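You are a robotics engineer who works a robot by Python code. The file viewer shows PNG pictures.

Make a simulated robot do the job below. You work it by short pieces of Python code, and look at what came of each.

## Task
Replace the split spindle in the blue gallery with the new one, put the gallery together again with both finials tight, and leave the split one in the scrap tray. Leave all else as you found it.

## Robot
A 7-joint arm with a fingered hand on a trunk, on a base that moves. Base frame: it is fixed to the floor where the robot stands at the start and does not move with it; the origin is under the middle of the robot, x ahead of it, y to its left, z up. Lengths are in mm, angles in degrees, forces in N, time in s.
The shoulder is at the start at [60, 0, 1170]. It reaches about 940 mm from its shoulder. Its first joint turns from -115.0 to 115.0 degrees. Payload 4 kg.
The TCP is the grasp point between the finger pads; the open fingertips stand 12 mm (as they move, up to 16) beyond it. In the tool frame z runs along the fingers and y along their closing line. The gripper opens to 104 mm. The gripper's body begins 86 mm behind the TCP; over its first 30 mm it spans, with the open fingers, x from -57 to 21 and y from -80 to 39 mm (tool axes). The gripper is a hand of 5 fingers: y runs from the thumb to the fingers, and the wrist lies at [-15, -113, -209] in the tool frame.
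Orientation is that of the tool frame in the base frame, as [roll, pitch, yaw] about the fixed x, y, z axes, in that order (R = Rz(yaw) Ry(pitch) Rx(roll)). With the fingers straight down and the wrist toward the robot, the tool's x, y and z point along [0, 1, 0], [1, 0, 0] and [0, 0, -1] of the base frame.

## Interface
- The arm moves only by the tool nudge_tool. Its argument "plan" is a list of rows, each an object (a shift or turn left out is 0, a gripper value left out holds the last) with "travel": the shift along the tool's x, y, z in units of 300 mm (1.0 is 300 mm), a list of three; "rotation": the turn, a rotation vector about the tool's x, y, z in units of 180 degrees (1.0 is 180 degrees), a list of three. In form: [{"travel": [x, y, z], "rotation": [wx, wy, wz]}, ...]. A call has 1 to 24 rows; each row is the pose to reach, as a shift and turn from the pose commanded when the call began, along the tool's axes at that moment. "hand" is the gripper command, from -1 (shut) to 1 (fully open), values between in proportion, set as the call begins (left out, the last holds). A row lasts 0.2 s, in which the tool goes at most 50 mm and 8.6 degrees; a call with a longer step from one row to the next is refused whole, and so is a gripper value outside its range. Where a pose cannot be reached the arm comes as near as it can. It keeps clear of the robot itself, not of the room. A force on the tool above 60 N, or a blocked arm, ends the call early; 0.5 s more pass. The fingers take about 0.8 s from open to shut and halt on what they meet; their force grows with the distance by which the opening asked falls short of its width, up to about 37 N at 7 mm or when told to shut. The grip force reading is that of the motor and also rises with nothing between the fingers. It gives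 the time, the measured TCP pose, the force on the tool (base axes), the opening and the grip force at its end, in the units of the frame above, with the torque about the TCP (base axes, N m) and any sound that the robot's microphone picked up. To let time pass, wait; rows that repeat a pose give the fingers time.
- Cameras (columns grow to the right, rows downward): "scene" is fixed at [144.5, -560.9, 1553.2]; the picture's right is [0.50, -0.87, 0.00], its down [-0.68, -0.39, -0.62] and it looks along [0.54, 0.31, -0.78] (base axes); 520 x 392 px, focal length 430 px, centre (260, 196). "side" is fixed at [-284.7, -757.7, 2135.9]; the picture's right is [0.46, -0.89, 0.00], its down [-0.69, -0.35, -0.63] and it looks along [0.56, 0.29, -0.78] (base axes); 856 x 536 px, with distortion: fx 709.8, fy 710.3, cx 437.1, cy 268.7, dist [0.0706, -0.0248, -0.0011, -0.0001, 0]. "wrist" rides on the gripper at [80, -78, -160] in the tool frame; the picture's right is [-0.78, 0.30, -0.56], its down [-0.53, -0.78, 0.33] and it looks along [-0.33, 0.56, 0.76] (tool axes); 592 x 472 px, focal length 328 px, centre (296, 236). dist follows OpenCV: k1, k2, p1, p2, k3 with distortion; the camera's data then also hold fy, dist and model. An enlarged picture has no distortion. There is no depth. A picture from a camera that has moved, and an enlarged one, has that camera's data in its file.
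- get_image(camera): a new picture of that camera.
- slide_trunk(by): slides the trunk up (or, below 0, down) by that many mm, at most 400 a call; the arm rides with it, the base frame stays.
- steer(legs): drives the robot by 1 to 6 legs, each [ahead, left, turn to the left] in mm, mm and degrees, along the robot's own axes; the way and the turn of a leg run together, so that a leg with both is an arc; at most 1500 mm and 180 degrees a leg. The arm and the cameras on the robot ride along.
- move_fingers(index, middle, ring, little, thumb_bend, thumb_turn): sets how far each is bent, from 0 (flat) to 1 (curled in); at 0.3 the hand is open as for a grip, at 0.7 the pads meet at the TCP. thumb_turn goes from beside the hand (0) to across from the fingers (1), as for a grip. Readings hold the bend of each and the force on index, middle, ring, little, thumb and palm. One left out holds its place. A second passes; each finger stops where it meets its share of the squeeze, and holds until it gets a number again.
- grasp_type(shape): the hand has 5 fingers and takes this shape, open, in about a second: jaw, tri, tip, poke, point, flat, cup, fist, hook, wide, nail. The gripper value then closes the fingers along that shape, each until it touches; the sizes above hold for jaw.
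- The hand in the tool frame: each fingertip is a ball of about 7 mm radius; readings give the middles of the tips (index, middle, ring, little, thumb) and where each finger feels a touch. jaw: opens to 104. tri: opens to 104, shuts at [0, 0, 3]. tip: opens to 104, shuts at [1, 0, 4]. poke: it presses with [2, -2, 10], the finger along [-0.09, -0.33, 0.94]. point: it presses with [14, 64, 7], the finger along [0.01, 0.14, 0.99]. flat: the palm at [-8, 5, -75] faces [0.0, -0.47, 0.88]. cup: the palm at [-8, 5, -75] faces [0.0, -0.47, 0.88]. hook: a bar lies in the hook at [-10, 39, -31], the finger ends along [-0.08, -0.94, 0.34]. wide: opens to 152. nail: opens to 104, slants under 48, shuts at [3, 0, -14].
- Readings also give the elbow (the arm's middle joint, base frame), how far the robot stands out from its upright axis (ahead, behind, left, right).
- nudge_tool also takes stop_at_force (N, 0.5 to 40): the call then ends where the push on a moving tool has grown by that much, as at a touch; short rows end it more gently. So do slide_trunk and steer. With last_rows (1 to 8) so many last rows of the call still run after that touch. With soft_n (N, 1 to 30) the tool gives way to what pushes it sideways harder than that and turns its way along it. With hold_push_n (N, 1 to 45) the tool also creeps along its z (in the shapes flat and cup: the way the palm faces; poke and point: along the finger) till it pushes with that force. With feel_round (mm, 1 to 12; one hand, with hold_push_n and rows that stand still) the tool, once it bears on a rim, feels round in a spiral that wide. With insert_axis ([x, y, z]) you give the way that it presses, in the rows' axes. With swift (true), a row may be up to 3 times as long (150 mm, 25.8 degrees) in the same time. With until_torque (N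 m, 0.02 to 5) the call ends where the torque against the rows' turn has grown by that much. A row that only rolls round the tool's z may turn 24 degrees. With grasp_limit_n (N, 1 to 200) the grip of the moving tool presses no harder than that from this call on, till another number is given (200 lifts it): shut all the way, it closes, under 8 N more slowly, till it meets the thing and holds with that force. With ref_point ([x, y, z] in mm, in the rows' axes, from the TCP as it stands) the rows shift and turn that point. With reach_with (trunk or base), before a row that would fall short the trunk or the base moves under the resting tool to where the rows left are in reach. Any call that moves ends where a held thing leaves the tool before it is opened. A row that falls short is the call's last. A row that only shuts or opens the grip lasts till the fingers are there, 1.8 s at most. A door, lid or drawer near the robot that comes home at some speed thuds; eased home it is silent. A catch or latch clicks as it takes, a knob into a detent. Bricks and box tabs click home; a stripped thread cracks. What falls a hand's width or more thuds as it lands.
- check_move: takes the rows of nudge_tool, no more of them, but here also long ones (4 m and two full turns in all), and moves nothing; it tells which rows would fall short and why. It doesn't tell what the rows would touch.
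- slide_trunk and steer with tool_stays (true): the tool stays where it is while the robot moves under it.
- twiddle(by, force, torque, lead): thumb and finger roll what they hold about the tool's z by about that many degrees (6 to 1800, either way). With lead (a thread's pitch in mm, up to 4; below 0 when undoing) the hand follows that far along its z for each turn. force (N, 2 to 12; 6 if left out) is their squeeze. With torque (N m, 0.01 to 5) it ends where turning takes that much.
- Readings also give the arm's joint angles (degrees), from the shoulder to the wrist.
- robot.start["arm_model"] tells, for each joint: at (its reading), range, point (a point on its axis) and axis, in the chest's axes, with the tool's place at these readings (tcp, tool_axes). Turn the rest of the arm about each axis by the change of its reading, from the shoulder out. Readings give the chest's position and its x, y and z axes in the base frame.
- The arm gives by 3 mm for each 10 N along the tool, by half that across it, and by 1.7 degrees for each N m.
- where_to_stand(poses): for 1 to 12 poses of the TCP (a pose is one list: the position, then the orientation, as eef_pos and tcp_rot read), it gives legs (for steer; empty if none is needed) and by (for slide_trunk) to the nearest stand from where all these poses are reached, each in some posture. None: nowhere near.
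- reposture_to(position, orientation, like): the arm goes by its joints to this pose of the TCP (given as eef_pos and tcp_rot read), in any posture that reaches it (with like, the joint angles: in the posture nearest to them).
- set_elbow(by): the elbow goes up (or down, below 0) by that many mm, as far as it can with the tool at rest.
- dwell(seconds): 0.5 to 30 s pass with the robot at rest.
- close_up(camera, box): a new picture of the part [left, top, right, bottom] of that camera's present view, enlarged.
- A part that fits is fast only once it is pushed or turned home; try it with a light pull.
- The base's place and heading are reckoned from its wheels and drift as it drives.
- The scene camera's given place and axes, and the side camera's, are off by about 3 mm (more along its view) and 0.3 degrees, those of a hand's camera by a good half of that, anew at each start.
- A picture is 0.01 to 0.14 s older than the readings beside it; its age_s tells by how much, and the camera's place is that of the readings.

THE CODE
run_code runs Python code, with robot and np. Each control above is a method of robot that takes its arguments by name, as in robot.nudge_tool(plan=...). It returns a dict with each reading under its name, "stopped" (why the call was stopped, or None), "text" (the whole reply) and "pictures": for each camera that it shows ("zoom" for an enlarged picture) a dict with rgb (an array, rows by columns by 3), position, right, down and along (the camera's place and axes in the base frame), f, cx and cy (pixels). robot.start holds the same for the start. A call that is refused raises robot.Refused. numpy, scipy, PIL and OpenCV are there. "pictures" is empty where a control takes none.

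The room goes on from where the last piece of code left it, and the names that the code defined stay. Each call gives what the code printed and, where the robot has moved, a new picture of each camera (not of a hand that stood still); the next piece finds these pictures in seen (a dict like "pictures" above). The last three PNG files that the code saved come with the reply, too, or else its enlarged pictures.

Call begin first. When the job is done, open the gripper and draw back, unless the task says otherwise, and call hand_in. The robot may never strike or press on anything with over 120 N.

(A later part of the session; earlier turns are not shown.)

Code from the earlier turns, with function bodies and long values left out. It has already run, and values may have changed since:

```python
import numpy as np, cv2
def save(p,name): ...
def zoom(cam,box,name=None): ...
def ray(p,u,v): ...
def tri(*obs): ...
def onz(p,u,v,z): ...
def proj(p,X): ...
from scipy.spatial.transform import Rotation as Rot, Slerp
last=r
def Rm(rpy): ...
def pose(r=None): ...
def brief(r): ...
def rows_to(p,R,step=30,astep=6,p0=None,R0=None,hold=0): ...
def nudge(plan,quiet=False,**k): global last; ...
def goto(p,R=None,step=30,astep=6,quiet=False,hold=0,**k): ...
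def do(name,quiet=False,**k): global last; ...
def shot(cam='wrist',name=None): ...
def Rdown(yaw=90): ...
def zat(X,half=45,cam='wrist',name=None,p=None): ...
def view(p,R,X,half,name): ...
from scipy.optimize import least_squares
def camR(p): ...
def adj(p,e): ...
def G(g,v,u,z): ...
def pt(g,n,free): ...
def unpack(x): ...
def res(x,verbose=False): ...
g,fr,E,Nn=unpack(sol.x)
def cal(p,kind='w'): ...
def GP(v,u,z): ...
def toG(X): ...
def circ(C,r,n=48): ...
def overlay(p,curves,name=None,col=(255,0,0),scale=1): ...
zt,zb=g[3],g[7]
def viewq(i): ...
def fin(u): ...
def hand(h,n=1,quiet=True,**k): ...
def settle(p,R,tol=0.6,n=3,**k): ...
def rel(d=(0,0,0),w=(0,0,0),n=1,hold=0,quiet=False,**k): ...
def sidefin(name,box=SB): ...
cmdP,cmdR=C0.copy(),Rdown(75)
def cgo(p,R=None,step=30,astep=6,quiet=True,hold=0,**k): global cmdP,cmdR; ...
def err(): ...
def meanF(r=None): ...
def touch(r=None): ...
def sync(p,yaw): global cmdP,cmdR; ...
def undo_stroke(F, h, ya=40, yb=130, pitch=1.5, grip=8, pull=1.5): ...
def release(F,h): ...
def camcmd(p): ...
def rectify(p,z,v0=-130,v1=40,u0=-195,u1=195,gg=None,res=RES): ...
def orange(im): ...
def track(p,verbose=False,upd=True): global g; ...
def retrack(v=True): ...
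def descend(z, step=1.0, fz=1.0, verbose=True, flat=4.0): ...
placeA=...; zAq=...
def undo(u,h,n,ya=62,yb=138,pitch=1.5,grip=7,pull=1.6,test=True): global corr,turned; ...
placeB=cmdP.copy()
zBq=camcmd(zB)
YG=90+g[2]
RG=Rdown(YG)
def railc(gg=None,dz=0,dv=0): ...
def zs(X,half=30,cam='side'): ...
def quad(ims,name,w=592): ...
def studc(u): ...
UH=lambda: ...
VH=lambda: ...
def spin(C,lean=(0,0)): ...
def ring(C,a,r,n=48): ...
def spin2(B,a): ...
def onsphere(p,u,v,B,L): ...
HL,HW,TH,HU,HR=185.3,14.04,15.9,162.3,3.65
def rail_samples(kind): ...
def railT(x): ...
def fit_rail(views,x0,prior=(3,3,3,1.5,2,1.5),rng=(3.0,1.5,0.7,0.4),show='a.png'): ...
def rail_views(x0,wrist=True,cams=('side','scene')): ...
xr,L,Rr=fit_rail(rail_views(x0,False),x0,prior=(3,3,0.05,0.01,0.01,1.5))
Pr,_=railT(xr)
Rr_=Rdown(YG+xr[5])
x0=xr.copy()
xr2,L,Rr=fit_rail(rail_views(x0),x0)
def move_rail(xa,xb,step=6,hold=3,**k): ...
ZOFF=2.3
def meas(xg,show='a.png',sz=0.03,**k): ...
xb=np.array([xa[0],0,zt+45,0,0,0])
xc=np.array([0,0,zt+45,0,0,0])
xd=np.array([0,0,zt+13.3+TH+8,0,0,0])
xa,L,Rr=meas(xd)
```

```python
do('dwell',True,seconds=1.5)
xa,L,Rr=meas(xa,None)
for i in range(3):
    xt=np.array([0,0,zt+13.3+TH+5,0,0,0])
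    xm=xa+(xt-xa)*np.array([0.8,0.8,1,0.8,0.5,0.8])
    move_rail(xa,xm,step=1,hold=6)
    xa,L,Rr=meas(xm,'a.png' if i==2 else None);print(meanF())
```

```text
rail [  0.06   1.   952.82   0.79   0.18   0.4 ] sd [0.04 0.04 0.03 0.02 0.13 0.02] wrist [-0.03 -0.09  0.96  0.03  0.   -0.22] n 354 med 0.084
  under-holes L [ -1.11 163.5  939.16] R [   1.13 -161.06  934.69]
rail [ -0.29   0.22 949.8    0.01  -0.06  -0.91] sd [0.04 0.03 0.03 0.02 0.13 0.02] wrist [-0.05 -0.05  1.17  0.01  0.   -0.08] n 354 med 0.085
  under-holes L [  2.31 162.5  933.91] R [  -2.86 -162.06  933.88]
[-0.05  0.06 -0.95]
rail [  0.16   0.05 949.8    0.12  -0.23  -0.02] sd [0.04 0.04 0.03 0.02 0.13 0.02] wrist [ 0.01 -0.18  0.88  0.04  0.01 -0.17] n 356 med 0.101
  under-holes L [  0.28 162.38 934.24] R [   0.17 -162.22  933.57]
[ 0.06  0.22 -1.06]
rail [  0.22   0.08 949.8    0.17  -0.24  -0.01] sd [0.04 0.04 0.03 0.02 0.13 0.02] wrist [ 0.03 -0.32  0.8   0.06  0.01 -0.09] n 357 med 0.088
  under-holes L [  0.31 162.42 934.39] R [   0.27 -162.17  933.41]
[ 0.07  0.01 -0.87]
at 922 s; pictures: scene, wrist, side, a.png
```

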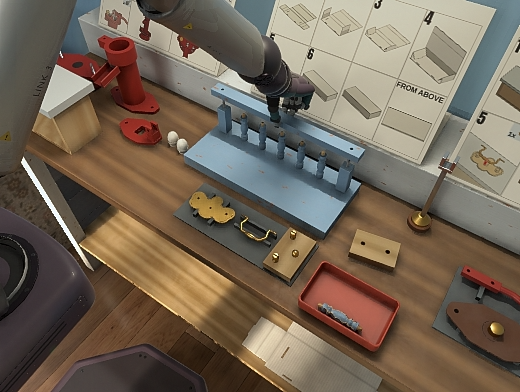

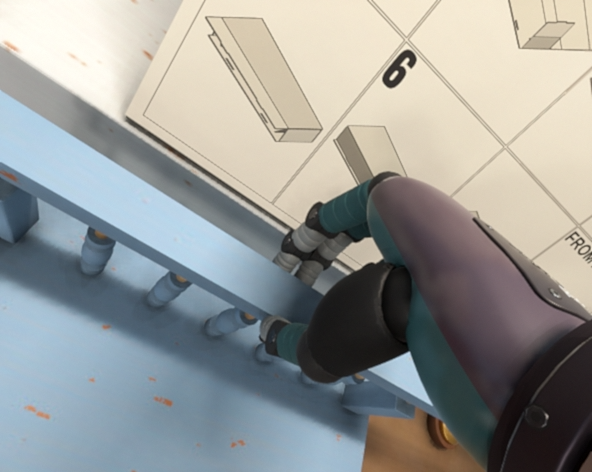

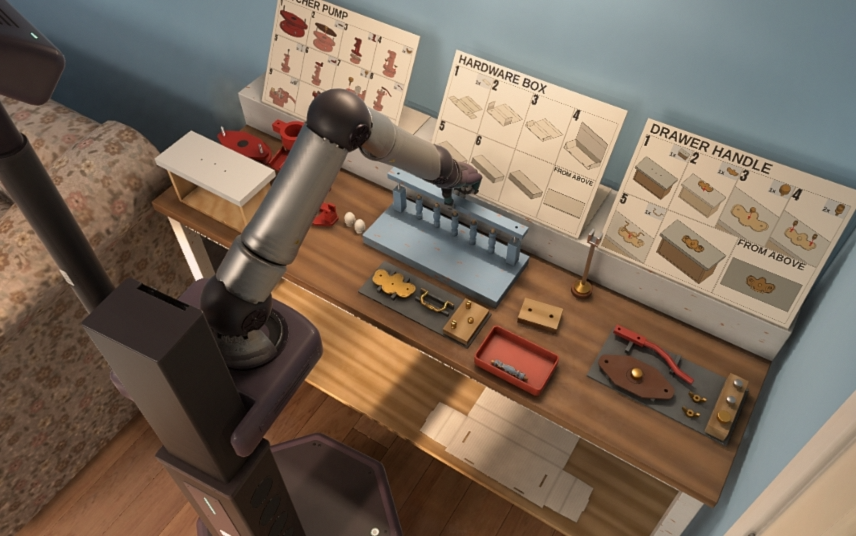

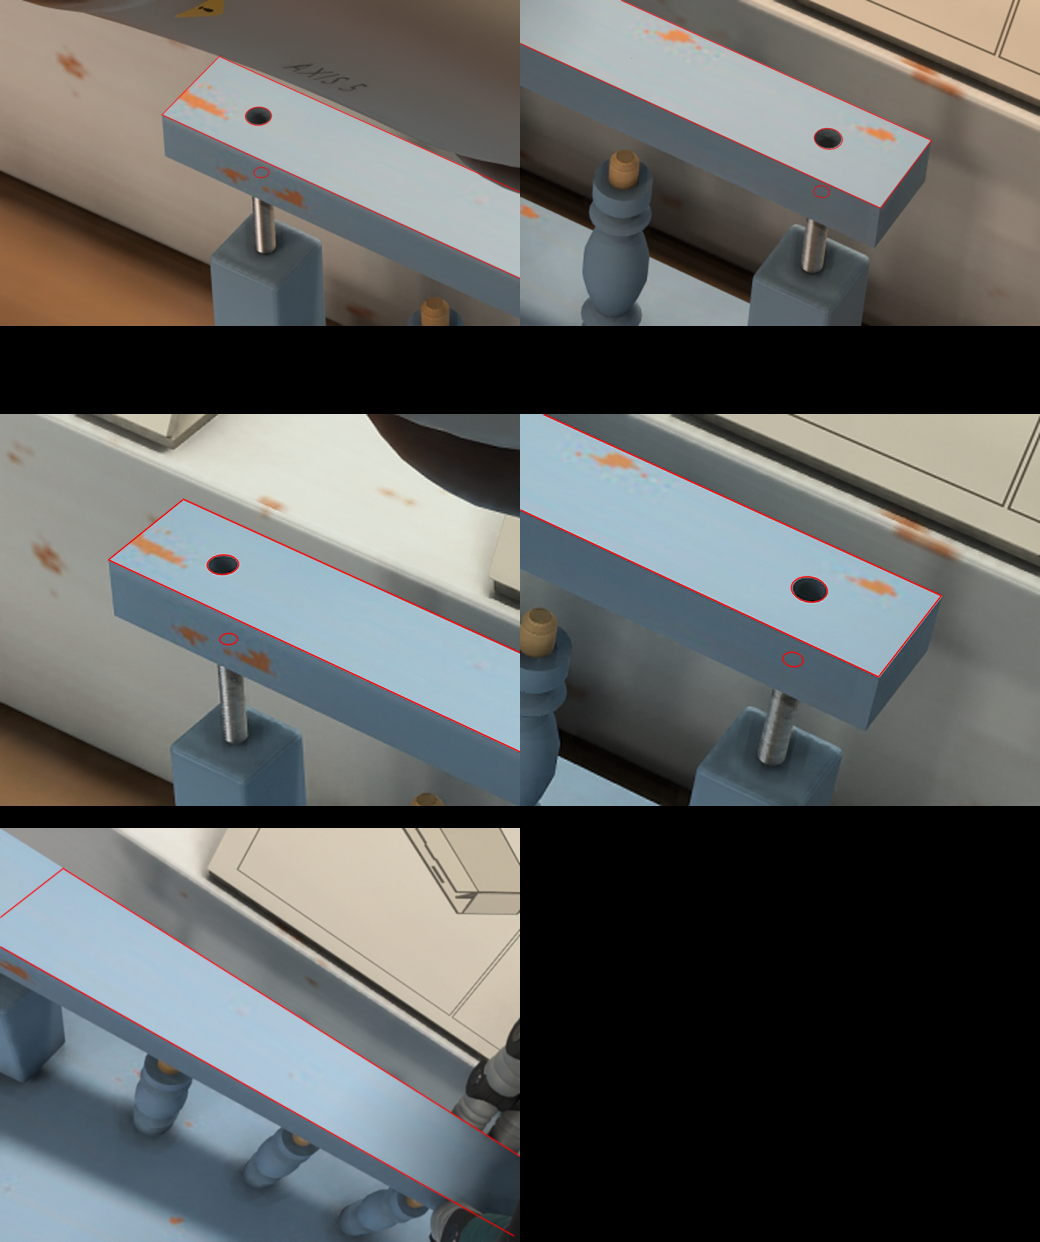

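```python
cgo(cmdP-0.2*VH(),hold=1)
for i,dz in enumerate((2,2,2,2,2)):
    cgo(cmdP-[0,0,dz],step=0.5,hold=6)
    xa,L,Rr=meas(xa,'a.png' if i==4 else None);f=meanF();print('   bottom over stud tips',round(xa[2]-TH-zt-13.3,1),f,last['ft_torque'])
    if f[2]>0.2 or abs(xa[3])>1.0 or np.linalg.norm(f[:2])>2.5:
        xa,L,Rr=meas(xa);break
```

```text
rail [  0.49   0.31 947.81   1.37   0.07   2.05] sd [0.04 0.04 0.03 0.02 0.13 0.02] wrist [ 0.03 -0.55  0.69  0.11  0.01 -0.11] n 353 med 0.073
  under-holes L [ -5.34 162.84 935.79] R [   6.27 -161.46  928.05]
   bottom over stud tips 3.0 [ 0.17 -0.24 -1.01] [0.0, 0.0, -0.03]
rail [  0.5    0.3  947.81   1.37   0.08   2.06] sd [0.04 0.04 0.03 0.02 0.13 0.02] wrist [ 0.03 -0.57  0.69  0.11  0.01 -0.12] n 353 med 0.077
  under-holes L [ -5.36 162.83 935.8 ] R [   6.29 -161.47  928.03]
at 925 s; pictures: scene, wrist, side, a.png
```

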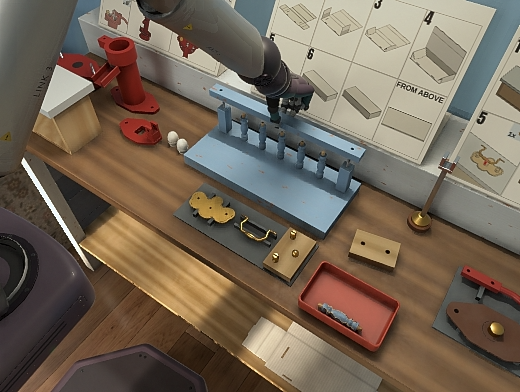

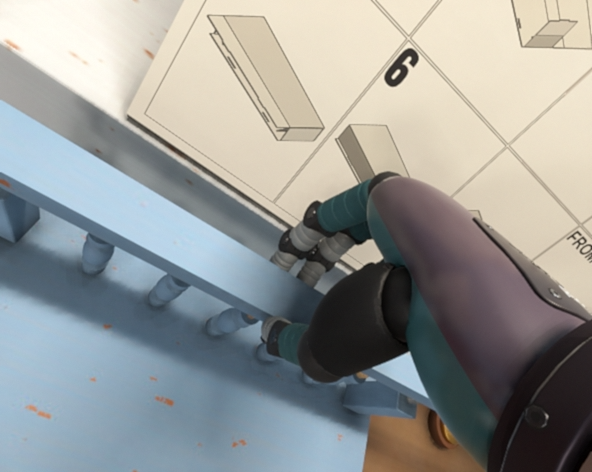

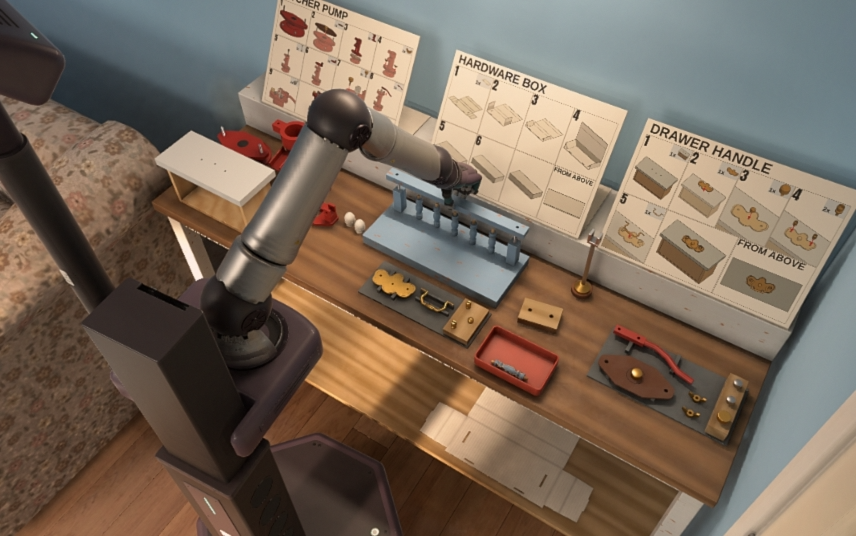

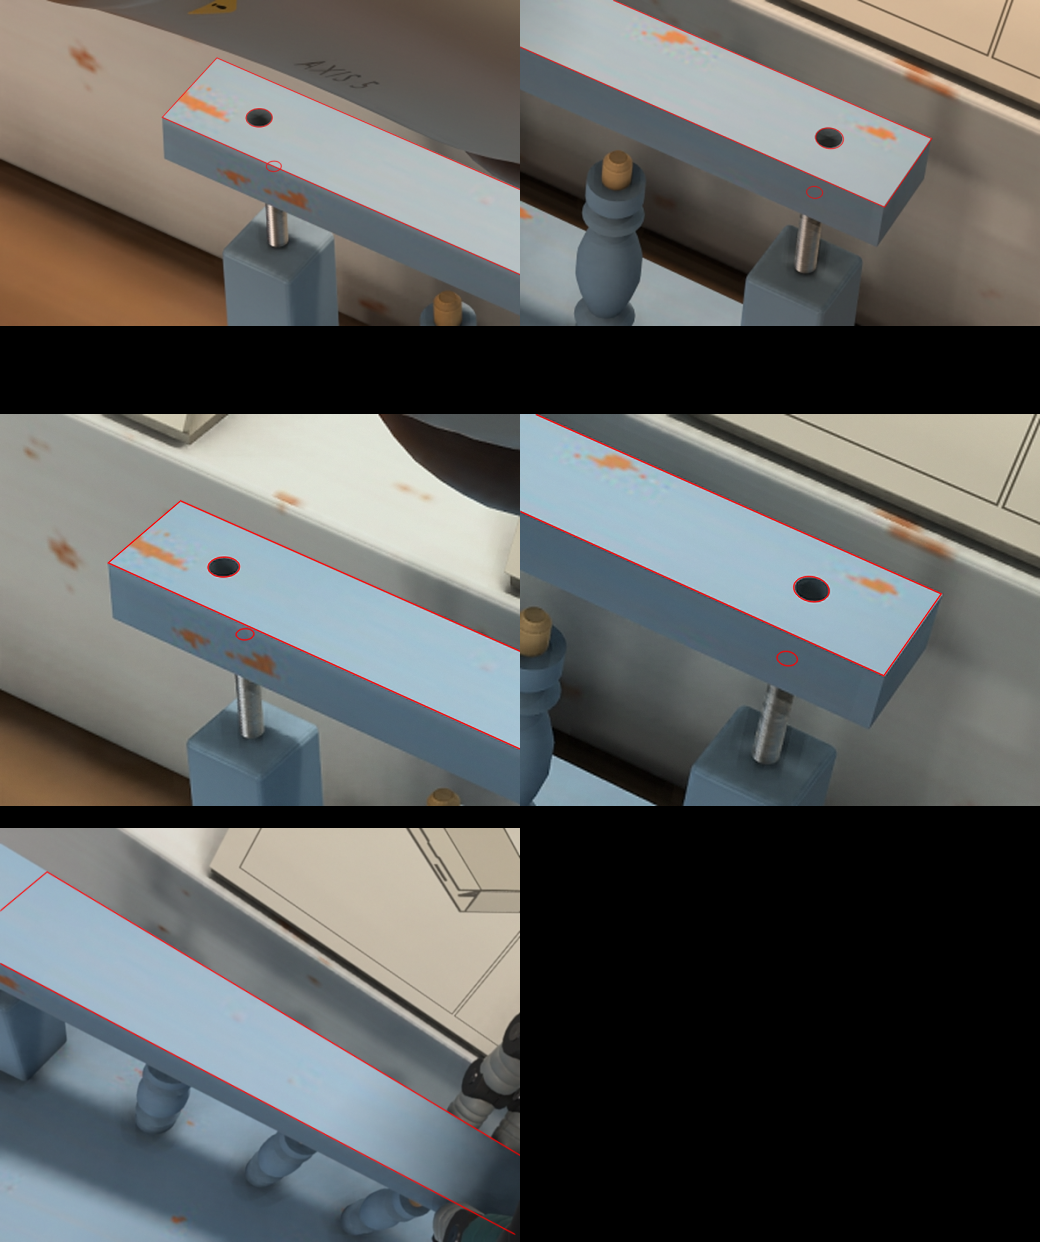

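```python
cgo(cmdP+[0,0,8],step=1,hold=3)
def wedge():
    p=zoom('wrist',[0,90,120,240]);im=cv2.GaussianBlur(np.asarray(p['rgb']).astype(np.float32).sum(2),(0,0),1.2)
    q=camcmd(p);P0,R0=railT(np.array([0,0,cmdP[2]+ZOFF,0,0,0]));out=[]
    X=cmdP+cmdR@np.array([115,-14,-2.3]);uv=proj(q,X);c=int(uv[0]);col=im[:,c];j0=int(uv[1])
    d=np.diff(col)[j0-45:j0+45];j=np.argmin(d)
    return round((j-45)/(q['f']/160),2)
for i in range(14):
    do('dwell',True,seconds=0.6);print(last['time'],wedge(),last['gripper_force'],last['finger forces'],last['fingertips'][0],last['fingertips'][1],last['fingertips'][4],last['bend'])
save(shot(),'a.png')
```

```text
927.8 0.31 15.1 [7.7, 6.0, 0.1, 0.0, 13.7, 0.0] [8.7, 17.2, 4.5] [-9.2, 17.7, 3.7] [0.2, -20.1, 3.1] [0.62, 0.62, 1.0, 1.0, 0.61, 1.0]
928.4 0.31 15.1 [7.7, 6.0, 0.0, 0.0, 13.8, 0.0] [8.7, 17.2, 4.5] [-9.2, 17.7, 3.7] [0.2, -20.1, 3.1] [0.62, 0.62, 1.0, 1.0, 0.61, 1.0]
929.0 0.31 15.5 [7.7, 6.1, 0.1, 0.1, 13.6, 0.1] [8.7, 17.2, 4.5] [-9.2, 17.7, 3.7] [0.2, -20.1, 3.1] [0.62, 0.62, 1.0, 1.0, 0.61, 1.0]
929.6 0.31 15.1 [7.7, 6.1, 0.0, 0.0, 13.6, 0.1] [8.7, 17.2, 4.5] [-9.2, 17.7, 3.7] [0.2, -20.1, 3.1] [0.62, 0.62, 1.0, 1.0, 0.61, 1.0]
930.2 0.31 15.3 [7.5, 6.2, 0.0, 0.0, 13.6, 0.1] [8.7, 17.2, 4.5] [-9.2, 17.7, 3.7] [0.2, -20.1, 3.1] [0.62, 0.62, 1.0, 1.0, 0.61, 1.0]
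930.8 2.79 14.9 [6.9, 6.7, 0.0, 0.0, 13.5, 0.0] [10.8, 17.4, 4.3] [-9.2, 17.7, 3.7] [0.2, -20.1, 3.1] [0.62, 0.62, 1.0, 1.0, 0.61, 1.0]
931.4 2.79 14.6 [6.8, 6.8, 0.0, 0.0, 13.6, 0.0] [10.8, 17.4, 4.3] [-9.2, 17.7, 3.7] [0.2, -20.1, 3.1] [0.62, 0.62, 1.0, 1.0, 0.61, 1.0]
932.0 2.33 15.1 [7.7, 6.6, 0.0, 0.0, 14.3, 0.1] [10.8, 17.4, 4.3] [-9.2, 17.7, 3.7] [0.2, -20.1, 3.1] [0.62, 0.62, 1.0, 1.0, 0.6, 1.0]
932.6 0.16 15.7 [7.6, 6.8, 0.0, 0.0, 14.3, 0.0] [10.8, 17.4, 4.3] [-9.2, 17.7, 3.7] [0.2, -20.1, 3.1] [0.62, 0.62, 1.0, 1.0, 0.6, 1.0]
933.2 0.16 14.6 [7.7, 6.7, 0.1, 0.0, 14.3, 0.0] [10.8, 17.4, 4.3] [-9.2, 17.7, 3.7] [0.2, -20.1, 3.1] [0.62, 0.62, 1.0, 1.0, 0.6, 1.0]
933.8 0.16 15.3 [7.8, 6.6, 0.1, 0.0, 14.2, 0.0] [10.8, 17.4, 4.3] [-9.2, 17.7, 3.7] [0.2, -20.1, 3.1] [0.62, 0.62, 1.0, 1.0, 0.6, 1.0]
934.4 0.16 15.3 [7.7, 6.7, 0.0, 0.0, 14.2, 0.0] [10.8, 17.4, 4.3] [-9.2, 17.7, 3.7] [0.2, -20.1, 3.1] [0.62, 0.62, 1.0, 1.0, 0.6, 1.0]
935.0 -0.47 15.0 [7.3, 6.8, 0.1, 0.0, 14.0, 0.0] [10.4, 17.8, 3.8] [-10.3, 18.0, 4.1] [0.2, -20.1, 3.1] [0.62, 0.62, 1.0, 1.0, 0.6, 1.0]
935.6 -0.47 14.7 [7.5, 6.8, 0.1, 0.0, 14.1, 0.1] [10.4, 17.8, 3.8] [-10.3, 18.0, 4.1] [0.2, -20.1, 3.1] [0.62, 0.62, 1.0, 1.0, 0.6, 1.0]
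at 936 s; pictures: scene, wrist, side, a.png
```

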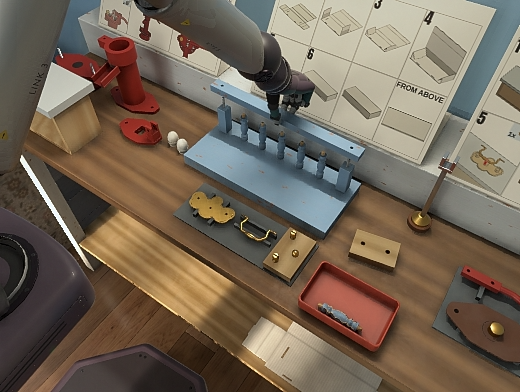

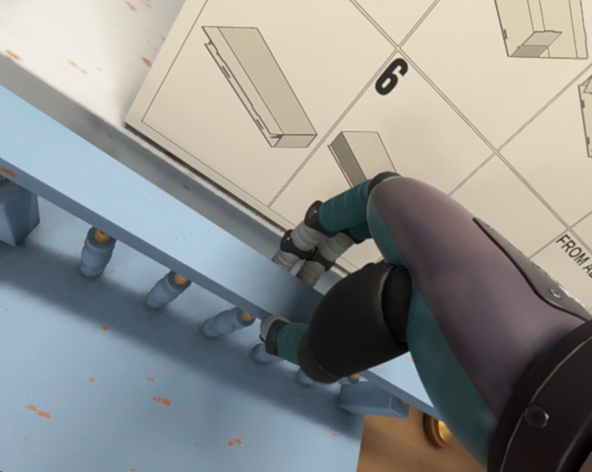

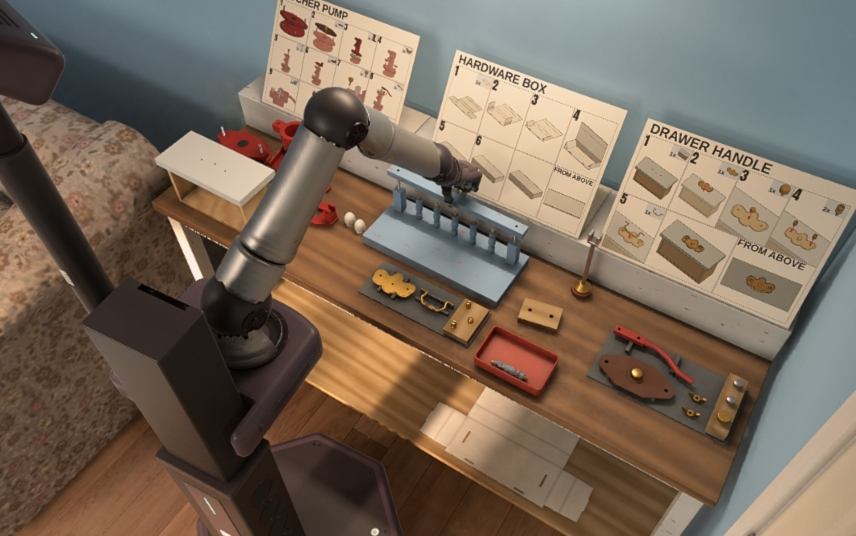

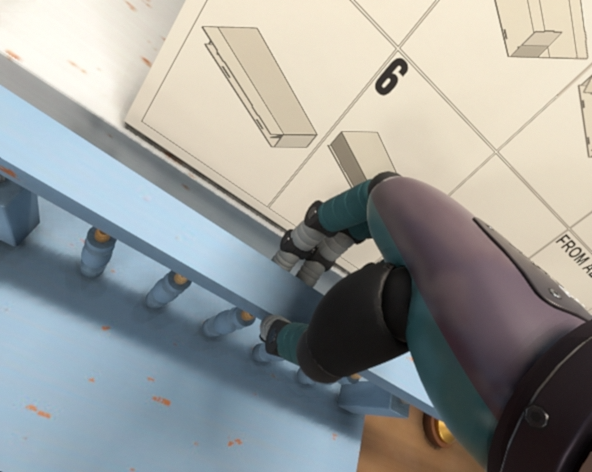

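```python
ZTIP=zt+13.3
xa,L,Rr=meas(np.array([0,0,0,0,0,0.]),None,rng=(6,3,1.5,0.7,0.4))
done=False
for i in range(10):
    xt=np.array([0,0,ZTIP+TH+3.5,0,0,0])
    e=max(abs(L[0]),abs(Rr[0]),abs(xa[1]))
    if e<0.75 and abs(xa[3])<0.45 and abs(xa[2]-xt[2])<0.3:
        cgo(cmdP-[0,0,9]-xa[0]*VH()*0.7-xa[1]*UH()*0.7,step=3,hold=3,quiet=False)
        xa,L,Rr=meas(xa*[0,0,1,1,1,1],'a.png',rng=(5,3,1.5,0.7,0.4));done=True;break
    xm=xa+(xt-xa)*np.array([0.9,0.9,1,0.9,0.3,0.9])
    move_rail(xa,xm,step=3,hold=2)
    xa,L,Rr=meas(xm,None,rng=(6,3,1.5,0.7,0.4))
print(done,i,ZTIP)
```

```text
rail [  0.8    0.43 955.8    1.66   0.37   0.23] sd [0.04 0.04 0.03 0.02 0.14 0.02] wrist [ 0.04 -0.6   1.    0.08  0.01 -0.12] n 342 med 0.077
  under-holes L [  0.07 163.13 944.62] R [   1.33 -161.33  935.2 ]
rail [ -0.72   0.42 948.33  -0.42  -0.22   0.62] sd [0.04 0.04 0.03 0.02 0.13 0.02] wrist [ 0.03 -0.32  0.89  0.06  0.01 -0.3 ] n 355 med 0.085
  under-holes L [ -2.4  162.59 931.22] R [   1.09 -161.99  933.63]
rail [ -0.26  -1.14 948.29  -0.65  -0.07  -0.  ] sd [0.04 0.04 0.03 0.02 0.13 0.02] wrist [ 0.   -0.18  0.98  0.03  0.01 -0.29] n 355 med 0.105
  under-holes L [ -0.24 160.97 930.55] R [  -0.24 -163.61  934.23]
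rail [  0.12   0.34 948.3   -0.38  -0.34   0.03] sd [0.04 0.04 0.03 0.02 0.13 0.02] wrist [ 0.01 -0.21  1.12  0.04  0.01 -0.41] n 354 med 0.091
  under-holes L [  0.14 162.53 931.32] R [   0.28 -162.06  933.48]
t=939.7 pos=[ 773.2 -255.4  936.9] rot=[179.8   0.5  84. ] F=[ 0.   0.4 -1. ] T=[-0.02  0.    0.03] open=22.4 gf=15.1 ff=[7.4, 7.2, 0.1, 0.0, 14.5, 0.0]
  > mean force: [0.21, 0.12, -0.87]
  > touch: [[8.2, 12.1, 4.2], [-9.1, 12.7, 4.0], -, -, [0.8, -14.5, 2.7]]
  > joints allow a turn about the tool's z of: [150.0, -130.0]
rail [ -0.93   0.43 939.3   -0.49  -0.11  -0.12] sd [0.04 0.04 0.03 0.02 0.13 0.02] wrist [-0.43  0.23  0.56 -0.01 -0.01 -0.48] n 354 med 0.082
  under-holes L [ -0.56 162.59 922.01] R [  -1.24 -162.    924.8 ]
True 3 928.9024552182765
at 940 s; pictures: scene, wrist, side, a.png
```

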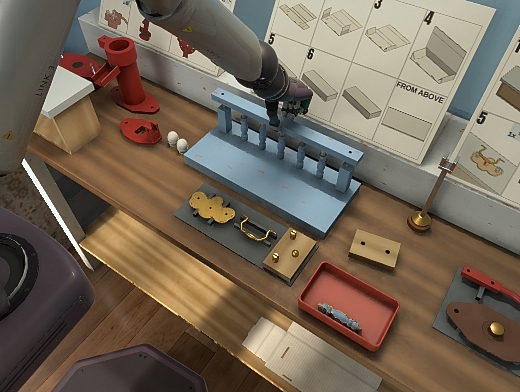

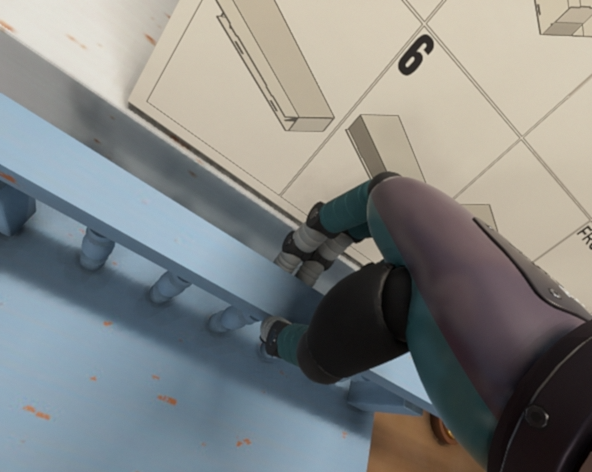

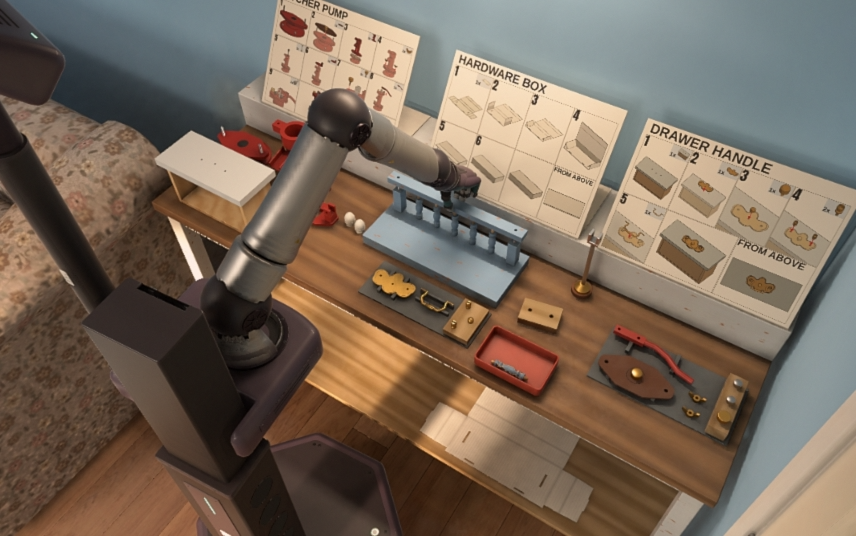

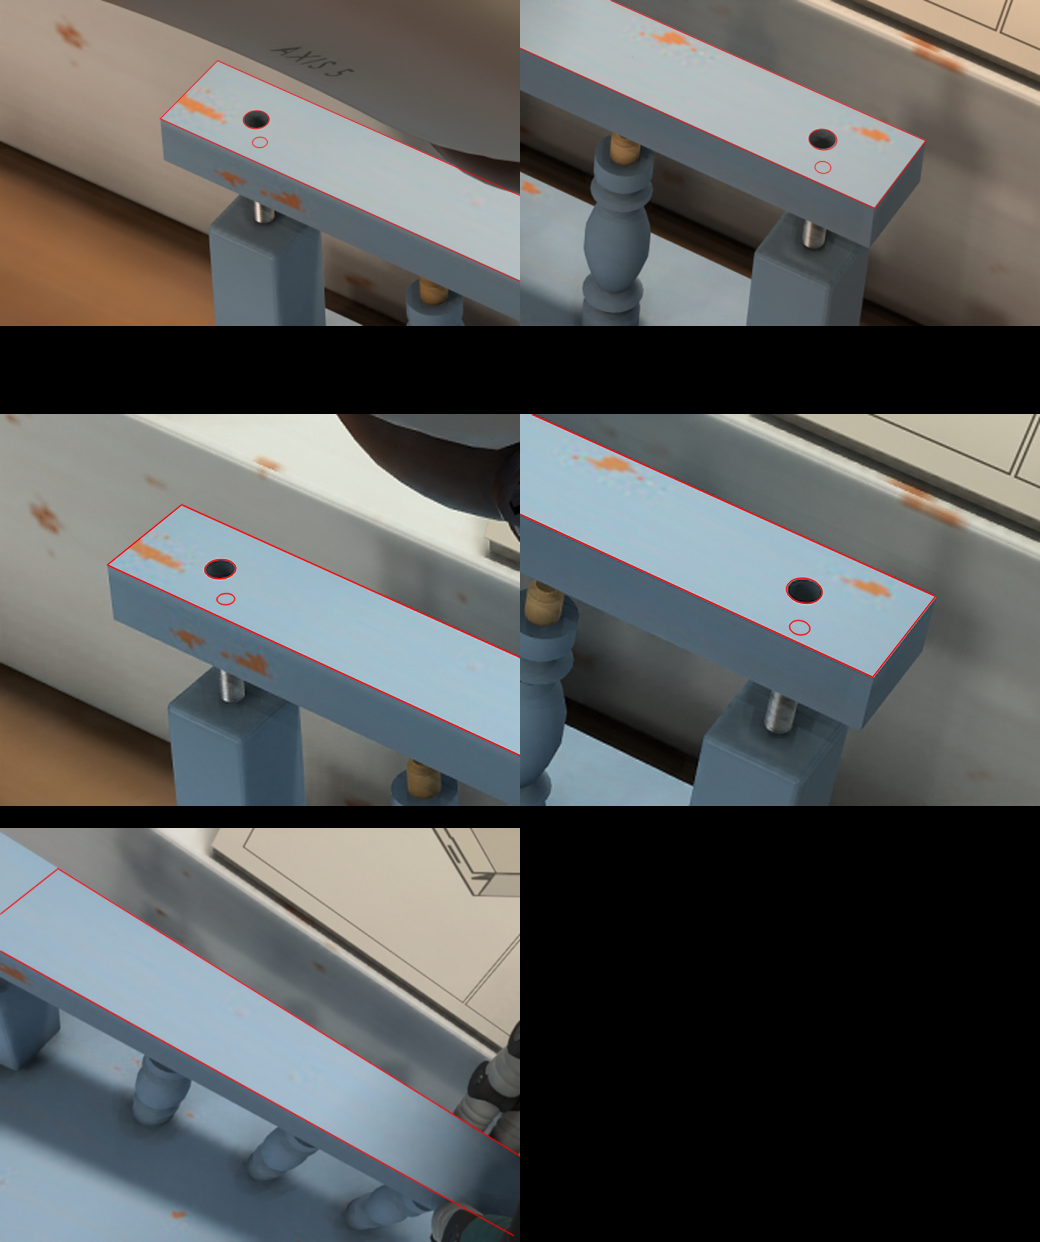

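```python
cgo(cmdP+0.4*VH()-0.3*UH(),hold=1)
for i in range(14):
    f=meanF(); lat=np.array([f[0],f[1],0]); lat=lat*0.25 if np.linalg.norm(lat)>0.5 else lat*0
    dz=min(2.5 if cmdP[2]+ZOFF-TH>912 else 1.5, cmdP[2]+ZOFF-(zt-1.0))
    if dz<0.05: break
    cgo(cmdP-[0,0,dz]+np.clip(lat,-0.6,0.6),step=1.3,hold=4); f=meanF()
    xa,L,Rr=meas(xa,None);print('   gap',round(xa[2]-zt,1),f,last['ft_torque'])
    if f[2]>1.0 or abs(xa[3])>1.6 or np.linalg.norm(f[:2])>3: break
zat(GP(0,0,zt-20),85,'side','c.png');zat(GP(0,0,zt-20),90,'scene','b.png');
```

```text
rail [  0.37  -0.07 936.8    0.12  -0.21   0.06] sd [0.04 0.03 0.03 0.02 0.13 0.02] wrist [ 0.02 -0.25  1.32  0.05  0.01 -0.37] n 354 med 0.085
  under-holes L [  0.25 162.27 921.25] R [   0.61 -162.33  920.55]
   gap 21.2 [-0.39 -0.09 -1.16] [0.01, 0.03, 0.02]
rail [ -0.04   0.06 934.3   -0.99  -0.2    0.03] sd [0.04 0.03 0.03 0.02 0.14 0.02] wrist [-0.07 -0.03  1.13  0.01  0.   -0.37] n 352 med 0.096
  under-holes L [ -0.06 162.06 915.58] R [   0.1  -162.49  921.21]
   gap 18.7 [-0.14 -0.06 -1.2 ] [-0.02, 0.01, 0.01]
rail [ -0.39  -0.91 931.8   -0.48  -0.24   0.25] sd [0.04 0.03 0.03 0.02 0.13 0.02] wrist [-0.18  0.09  0.63 -0.   -0.01 -0.44] n 352 med 0.088
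  under-holes L [ -1.02 161.25 914.54] R [   0.37 -163.33  917.26]
   gap 16.2 [-0.01  0.29 -1.18] [0.0, 0.02, -0.01]
rail [  0.24  -0.79 929.3   -0.07  -0.1    0.29] sd [0.04 0.04 0.03 0.02 0.13 0.02] wrist [-0.01 -0.15  1.1   0.03  0.01 -0.43] n 354 med 0.095
  under-holes L [ -0.54 161.49 913.21] R [   1.08 -163.11  913.6 ]
   gap 13.7 [-0.21  0.93 -0.82] [0.03, -0.01, 0.0]
rail [ -0.54  -0.88 926.8   -0.48  -0.03   0.26] sd [0.04 0.04 0.03 0.02 0.14 0.02] wrist [-0.28  0.16  0.56 -0.01 -0.01 -0.42] n 346 med 0.1
  under-holes L [ -1.27 161.28 909.55] R [   0.21 -163.3   912.25]
   gap 11.2 [-0.02 -0.17 -1.04] [0.02, 0.01, 0.01]
rail [ -0.49  -0.21 925.3   -0.4   -0.08   0.23] sd [0.04 0.03 0.03 0.02 0.13 0.02] wrist [-0.25  0.13  0.55 -0.   -0.01 -0.46] n 350 med 0.087
  under-holes L [ -1.11 161.98 908.26] R [   0.17 -162.61  910.54]
   gap 9.7 [ 0.03  0.3  -1.22] [-0.01, -0.02, 0.0]
rail [  0.62  -0.24 923.81  -0.66  -0.53   0.06] sd [0.04 0.04 0.03 0.02 0.14 0.02] wrist [ 0.04 -0.49  1.32  0.08  0.01 -0.41] n 346 med 0.098
  under-holes L [  0.6  161.87 906.04] R [   0.94 -162.71  909.78]
   gap 8.2 [-0.25 -0.22 -1.5 ] [0.04, 0.01, 0.02]
rail [  0.12  -0.67 922.3   -0.29  -0.42   0.03] sd [0.04 0.04 0.03 0.02 0.14 0.02] wrist [ 0.   -0.18  1.2   0.04  0.01 -0.44] n 338 med 0.104
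  under-holes L [  0.17 161.55 905.58] R [   0.3  -163.05  907.22]
   gap 6.7 [-0.64 -0.19 -0.88] [0.02, 0.02, 0.01]
rail [  0.31  -0.34 920.81   0.2   -0.08   0.03] sd [0.04 0.04 0.03 0.02 0.13 0.02] wrist [ 0.01 -0.23  0.99  0.05  0.01 -0.41] n 335 med 0.084
  under-holes L [  0.25 162.02 905.46] R [   0.41 -162.58  904.35]
   gap 5.2 [-0.23  0.28 -1.  ] [0.04, 0.0, 0.03]
rail [  0.05  -1.13 919.3    0.59  -0.07   0.  ] sd [0.04 0.04 0.03 0.02 0.14 0.02] wrist [-0.02 -0.12  0.97  0.03  0.01 -0.41] n 339 med 0.11
  under-holes L [  0.07 161.32 905.06] R [   0.07 -163.26  901.73]
   gap 3.7 [-0.63 -0.08 -0.88] [-0.02, 0.0, -0.02]
rail [  0.09  -0.57 917.8    0.55  -0.02  -0.03] sd [0.04 0.04 0.03 0.02 0.14 0.02] wrist [ 0.01 -0.19  0.94  0.05  0.01 -0.39] n 333 med 0.094
  under-holes L [  0.17 161.88 903.47] R [   0.02 -162.7   900.34]
   gap 2.2 [-0.03 -0.19 -1.04] [-0.02, -0.02, 0.03]
rail [ -0.33  -0.87 916.3    0.04  -0.15  -0.07] sd [0.04 0.04 0.03 0.02 0.14 0.02] wrist [-0.1   0.01  0.75  0.01 -0.   -0.41] n 328 med 0.098
  under-holes L [ -0.1  161.44 900.52] R [  -0.48 -163.15  900.29]
   gap 0.7 [-0.02  0.09 -0.76] [-0.03, -0.02, 0.0]
rail [  0.89  -0.1  914.81   0.24  -0.18   0.13] sd [0.04 0.04 0.03 0.02 0.13 0.02] wrist [ 0.04 -0.64  1.18  0.07  0.01 -0.27] n 321 med 0.073
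  under-holes L [  0.56 162.26 899.59] R [   1.32 -162.34  898.23]
   gap -0.8 [0.45 0.15 1.32] [0.01, -0.03, -0.02]
at 957 s; pictures: scene, wrist, side, c.png, b.png
```

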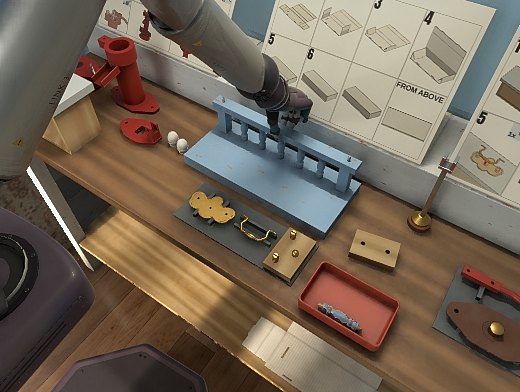

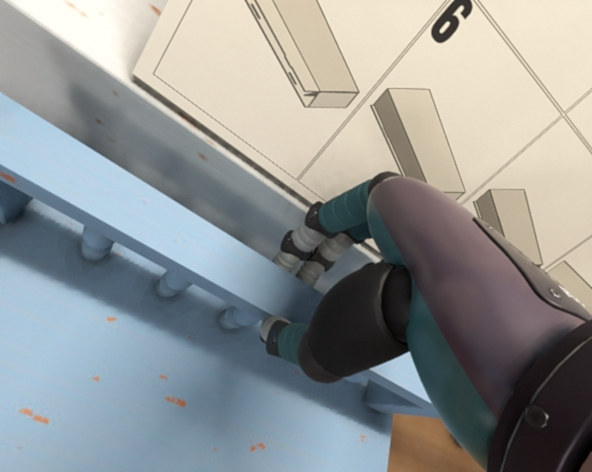

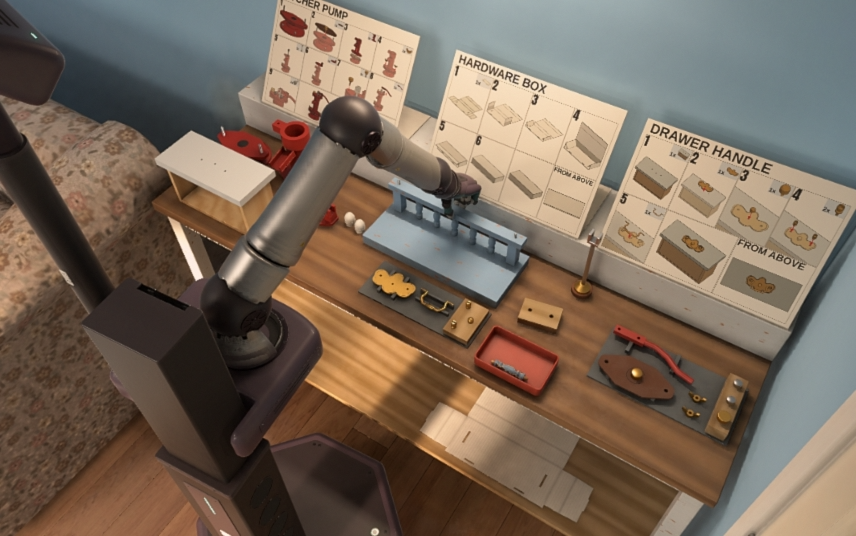

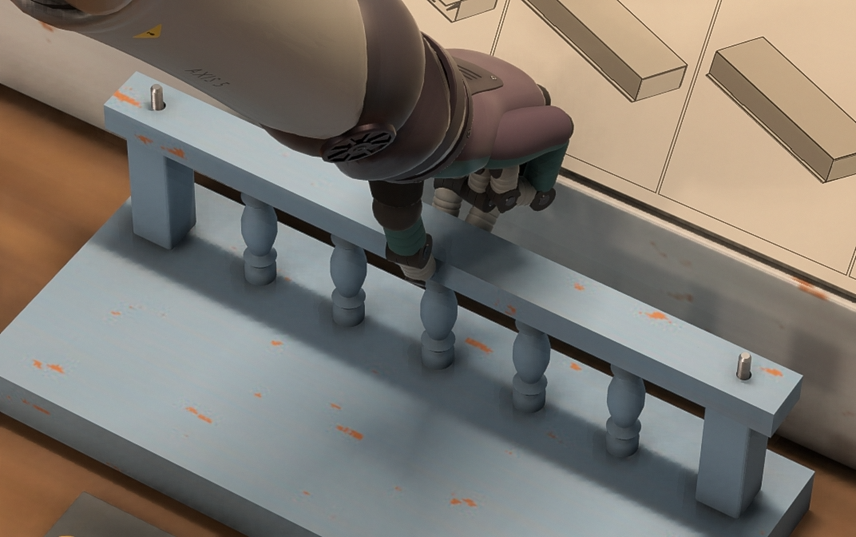

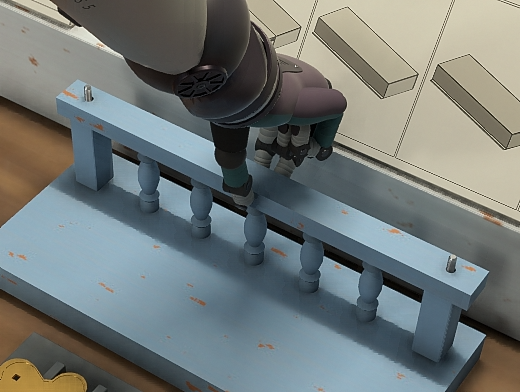

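```python
cgo(cmdP+[0,0,0.6],hold=1)
hand(-0.15,4,False)
cgo(cmdP+[0,0,30],step=5,stop_at_force=3)
cgo(GP(-30,0,1000),RG,step=15)
sync(GP(-90,219,1000),100)
do('grasp_type',True,shape='tip');hand(-0.25,4)
retrack()
x0=np.array([0,0,zt,0,0,0.]);fit_rail(rail_views(x0,False),x0,prior=(0.3,0.3,3,1.5,0.01,0.05),show='b.png')
def finc(C): return [circ(np.array(C)+[0,0,h],r) for h,r in [(0,11),(11,13.5),(14.5,13.5),(24,12.3),(37.5,1.7)]]
ZTAB=804.0
FB=onz(zBq,407,237,ZTAB+37.5)-[0,0,37.5];FA=onz(zAq,420,236,ZTAB+37.5)-[0,0,37.5];print(FB,placeB,FA,placeA)
zc=zs((FA+FB)/2+[0,0,15],26,'scene');zd=zs((FA+FB)/2+[0,0,15],28,'side')
quad([overlay(p,finc(FA)+finc(FB)) for p in (zBq,zAq,zc,zd)],'a.png')
```

```text
t=959.4 pos=[ 773.7 -255.9  911.9] rot=[179.9   0.3  84.1] F=[ 0.3  0.2 -0.1] T=[ 0.01 -0.03 -0.04] open=43.9 gf=0.1 ff=[0.0, 0.0, 0.1, 0.0, 0.0, 0.0]
  > mean force: [-0.04, 0.2, 0.54]
  > joints allow a turn about the tool's z of: [150.0, -130.0]
track n 12 dv,du,dyaw [ 4.67 -2.46] -0.662 rms 0.02
rail [  0.04  -0.49 915.63   0.1   -0.    -0.01] sd [0.19 0.1  0.22 0.03 0.01 0.03] wrist [0. 0. 0. 0. 0. 0.] n 268 med 0.102
  under-holes L [  0.06 161.84 900.02] R [   0.02 -162.76  899.45]
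[694.38 -28.1  804.  ] [697.03 -29.08 826.  ] [703.96   8.59 804.  ] [704.98   9.42 826.  ]
at 967 s; pictures: scene, wrist, side, b.png, a.png
```

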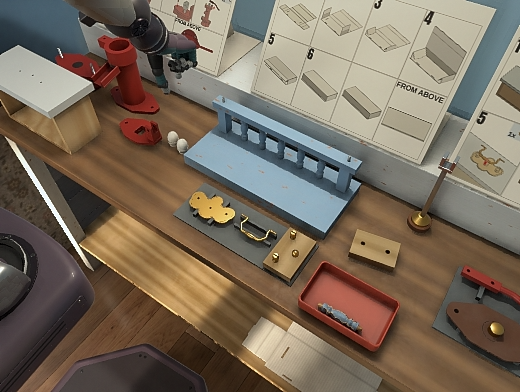

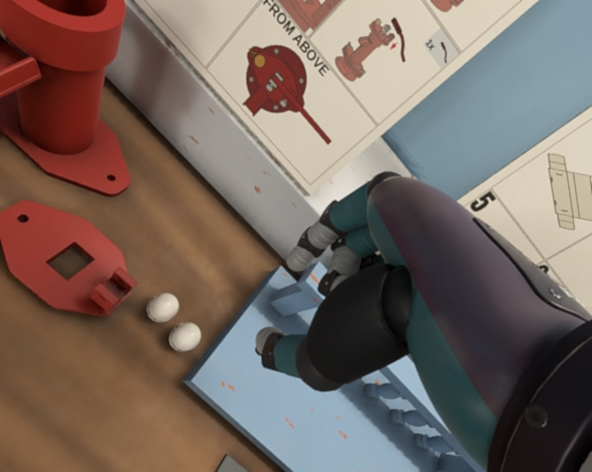

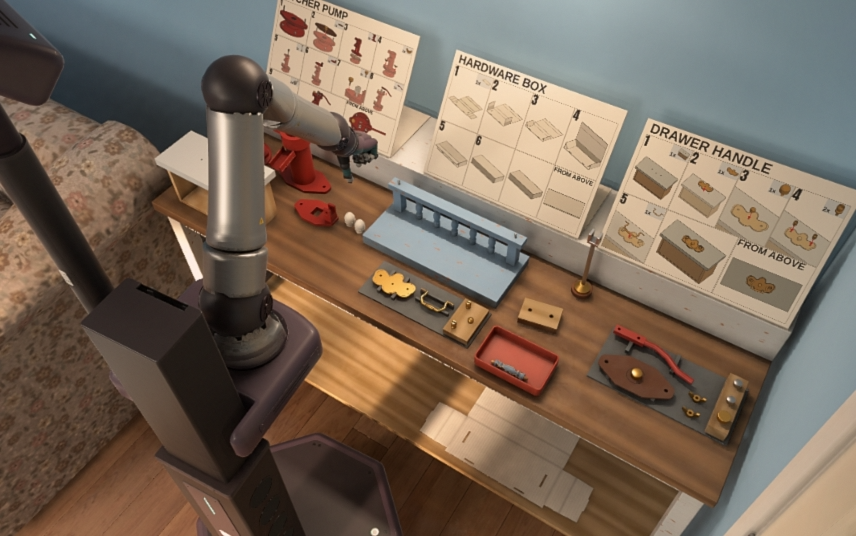

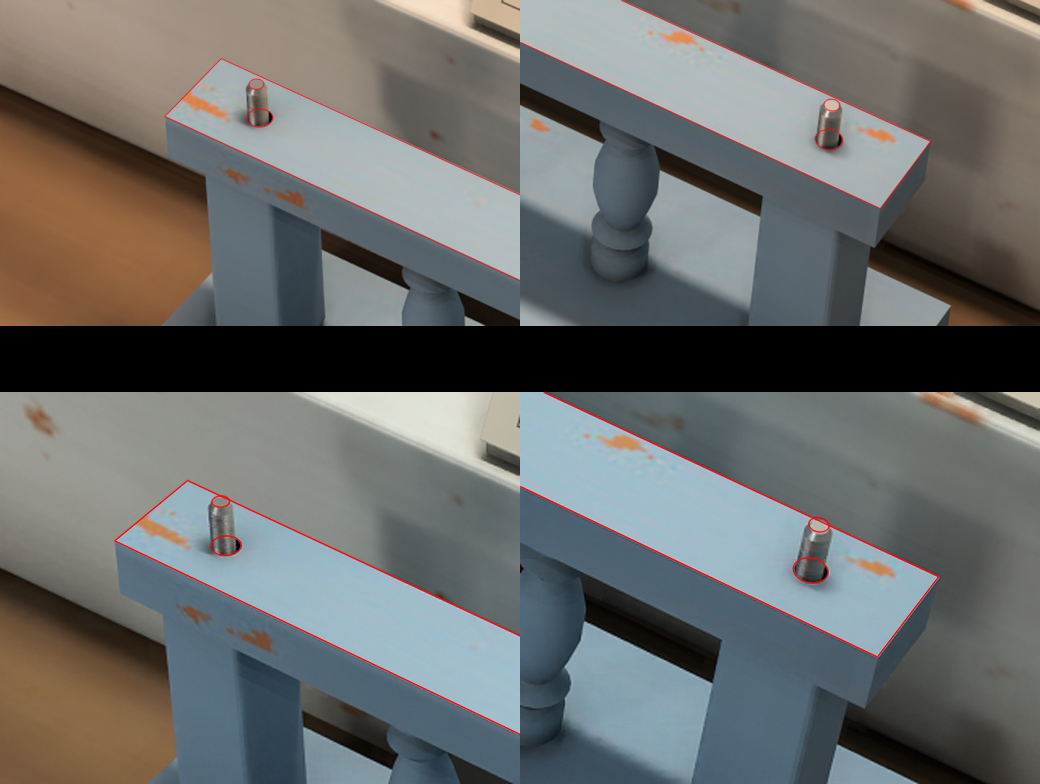

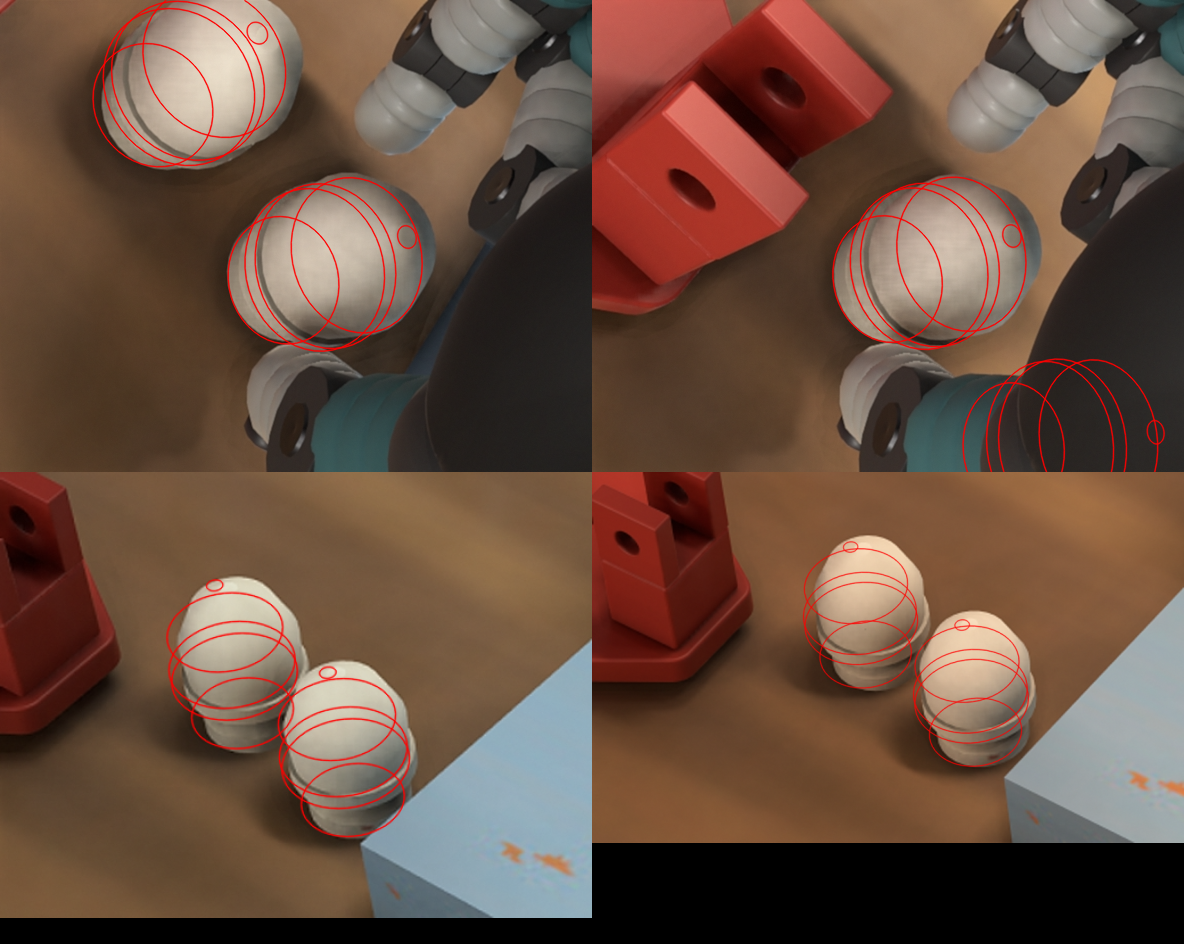

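```python
FB2=FB+[0.8,-1.4,0]
cgo(FB2+[0,0,100],Rdown(100),step=20)
cgo(FB2+[0,0,55],step=8,stop_at_force=3)
cgo(FB2+[0,0,23],step=4,stop_at_force=2.5,hold=3,quiet=False)
z=camcmd(zoom('wrist',[200,230,340,360]));overlay(z,finc(FB2),'a.png',scale=1.5)
print(err())
```

```text
t=973.5 pos=[695.3 -29.5 826. ] rot=[-179.7    0.1   99.8] F=[ 0.5 -0.1  0.7] T=[ 0.04  0.   -0.02] open=38.3 gf=0.0 ff=[0.1, 0.0, 0.1, 0.0, 0.0, 0.0]
  > mean force: [-0.03, 0.24, 0.13]
  > joints allow a turn about the tool's z of: [340.0, -200.0]
(array([ 0.12,  0.  , -1.  ]), array([-0.15,  0.28, -0.2 ]))
at 974 s; pictures: scene, wrist, side, a.png
```

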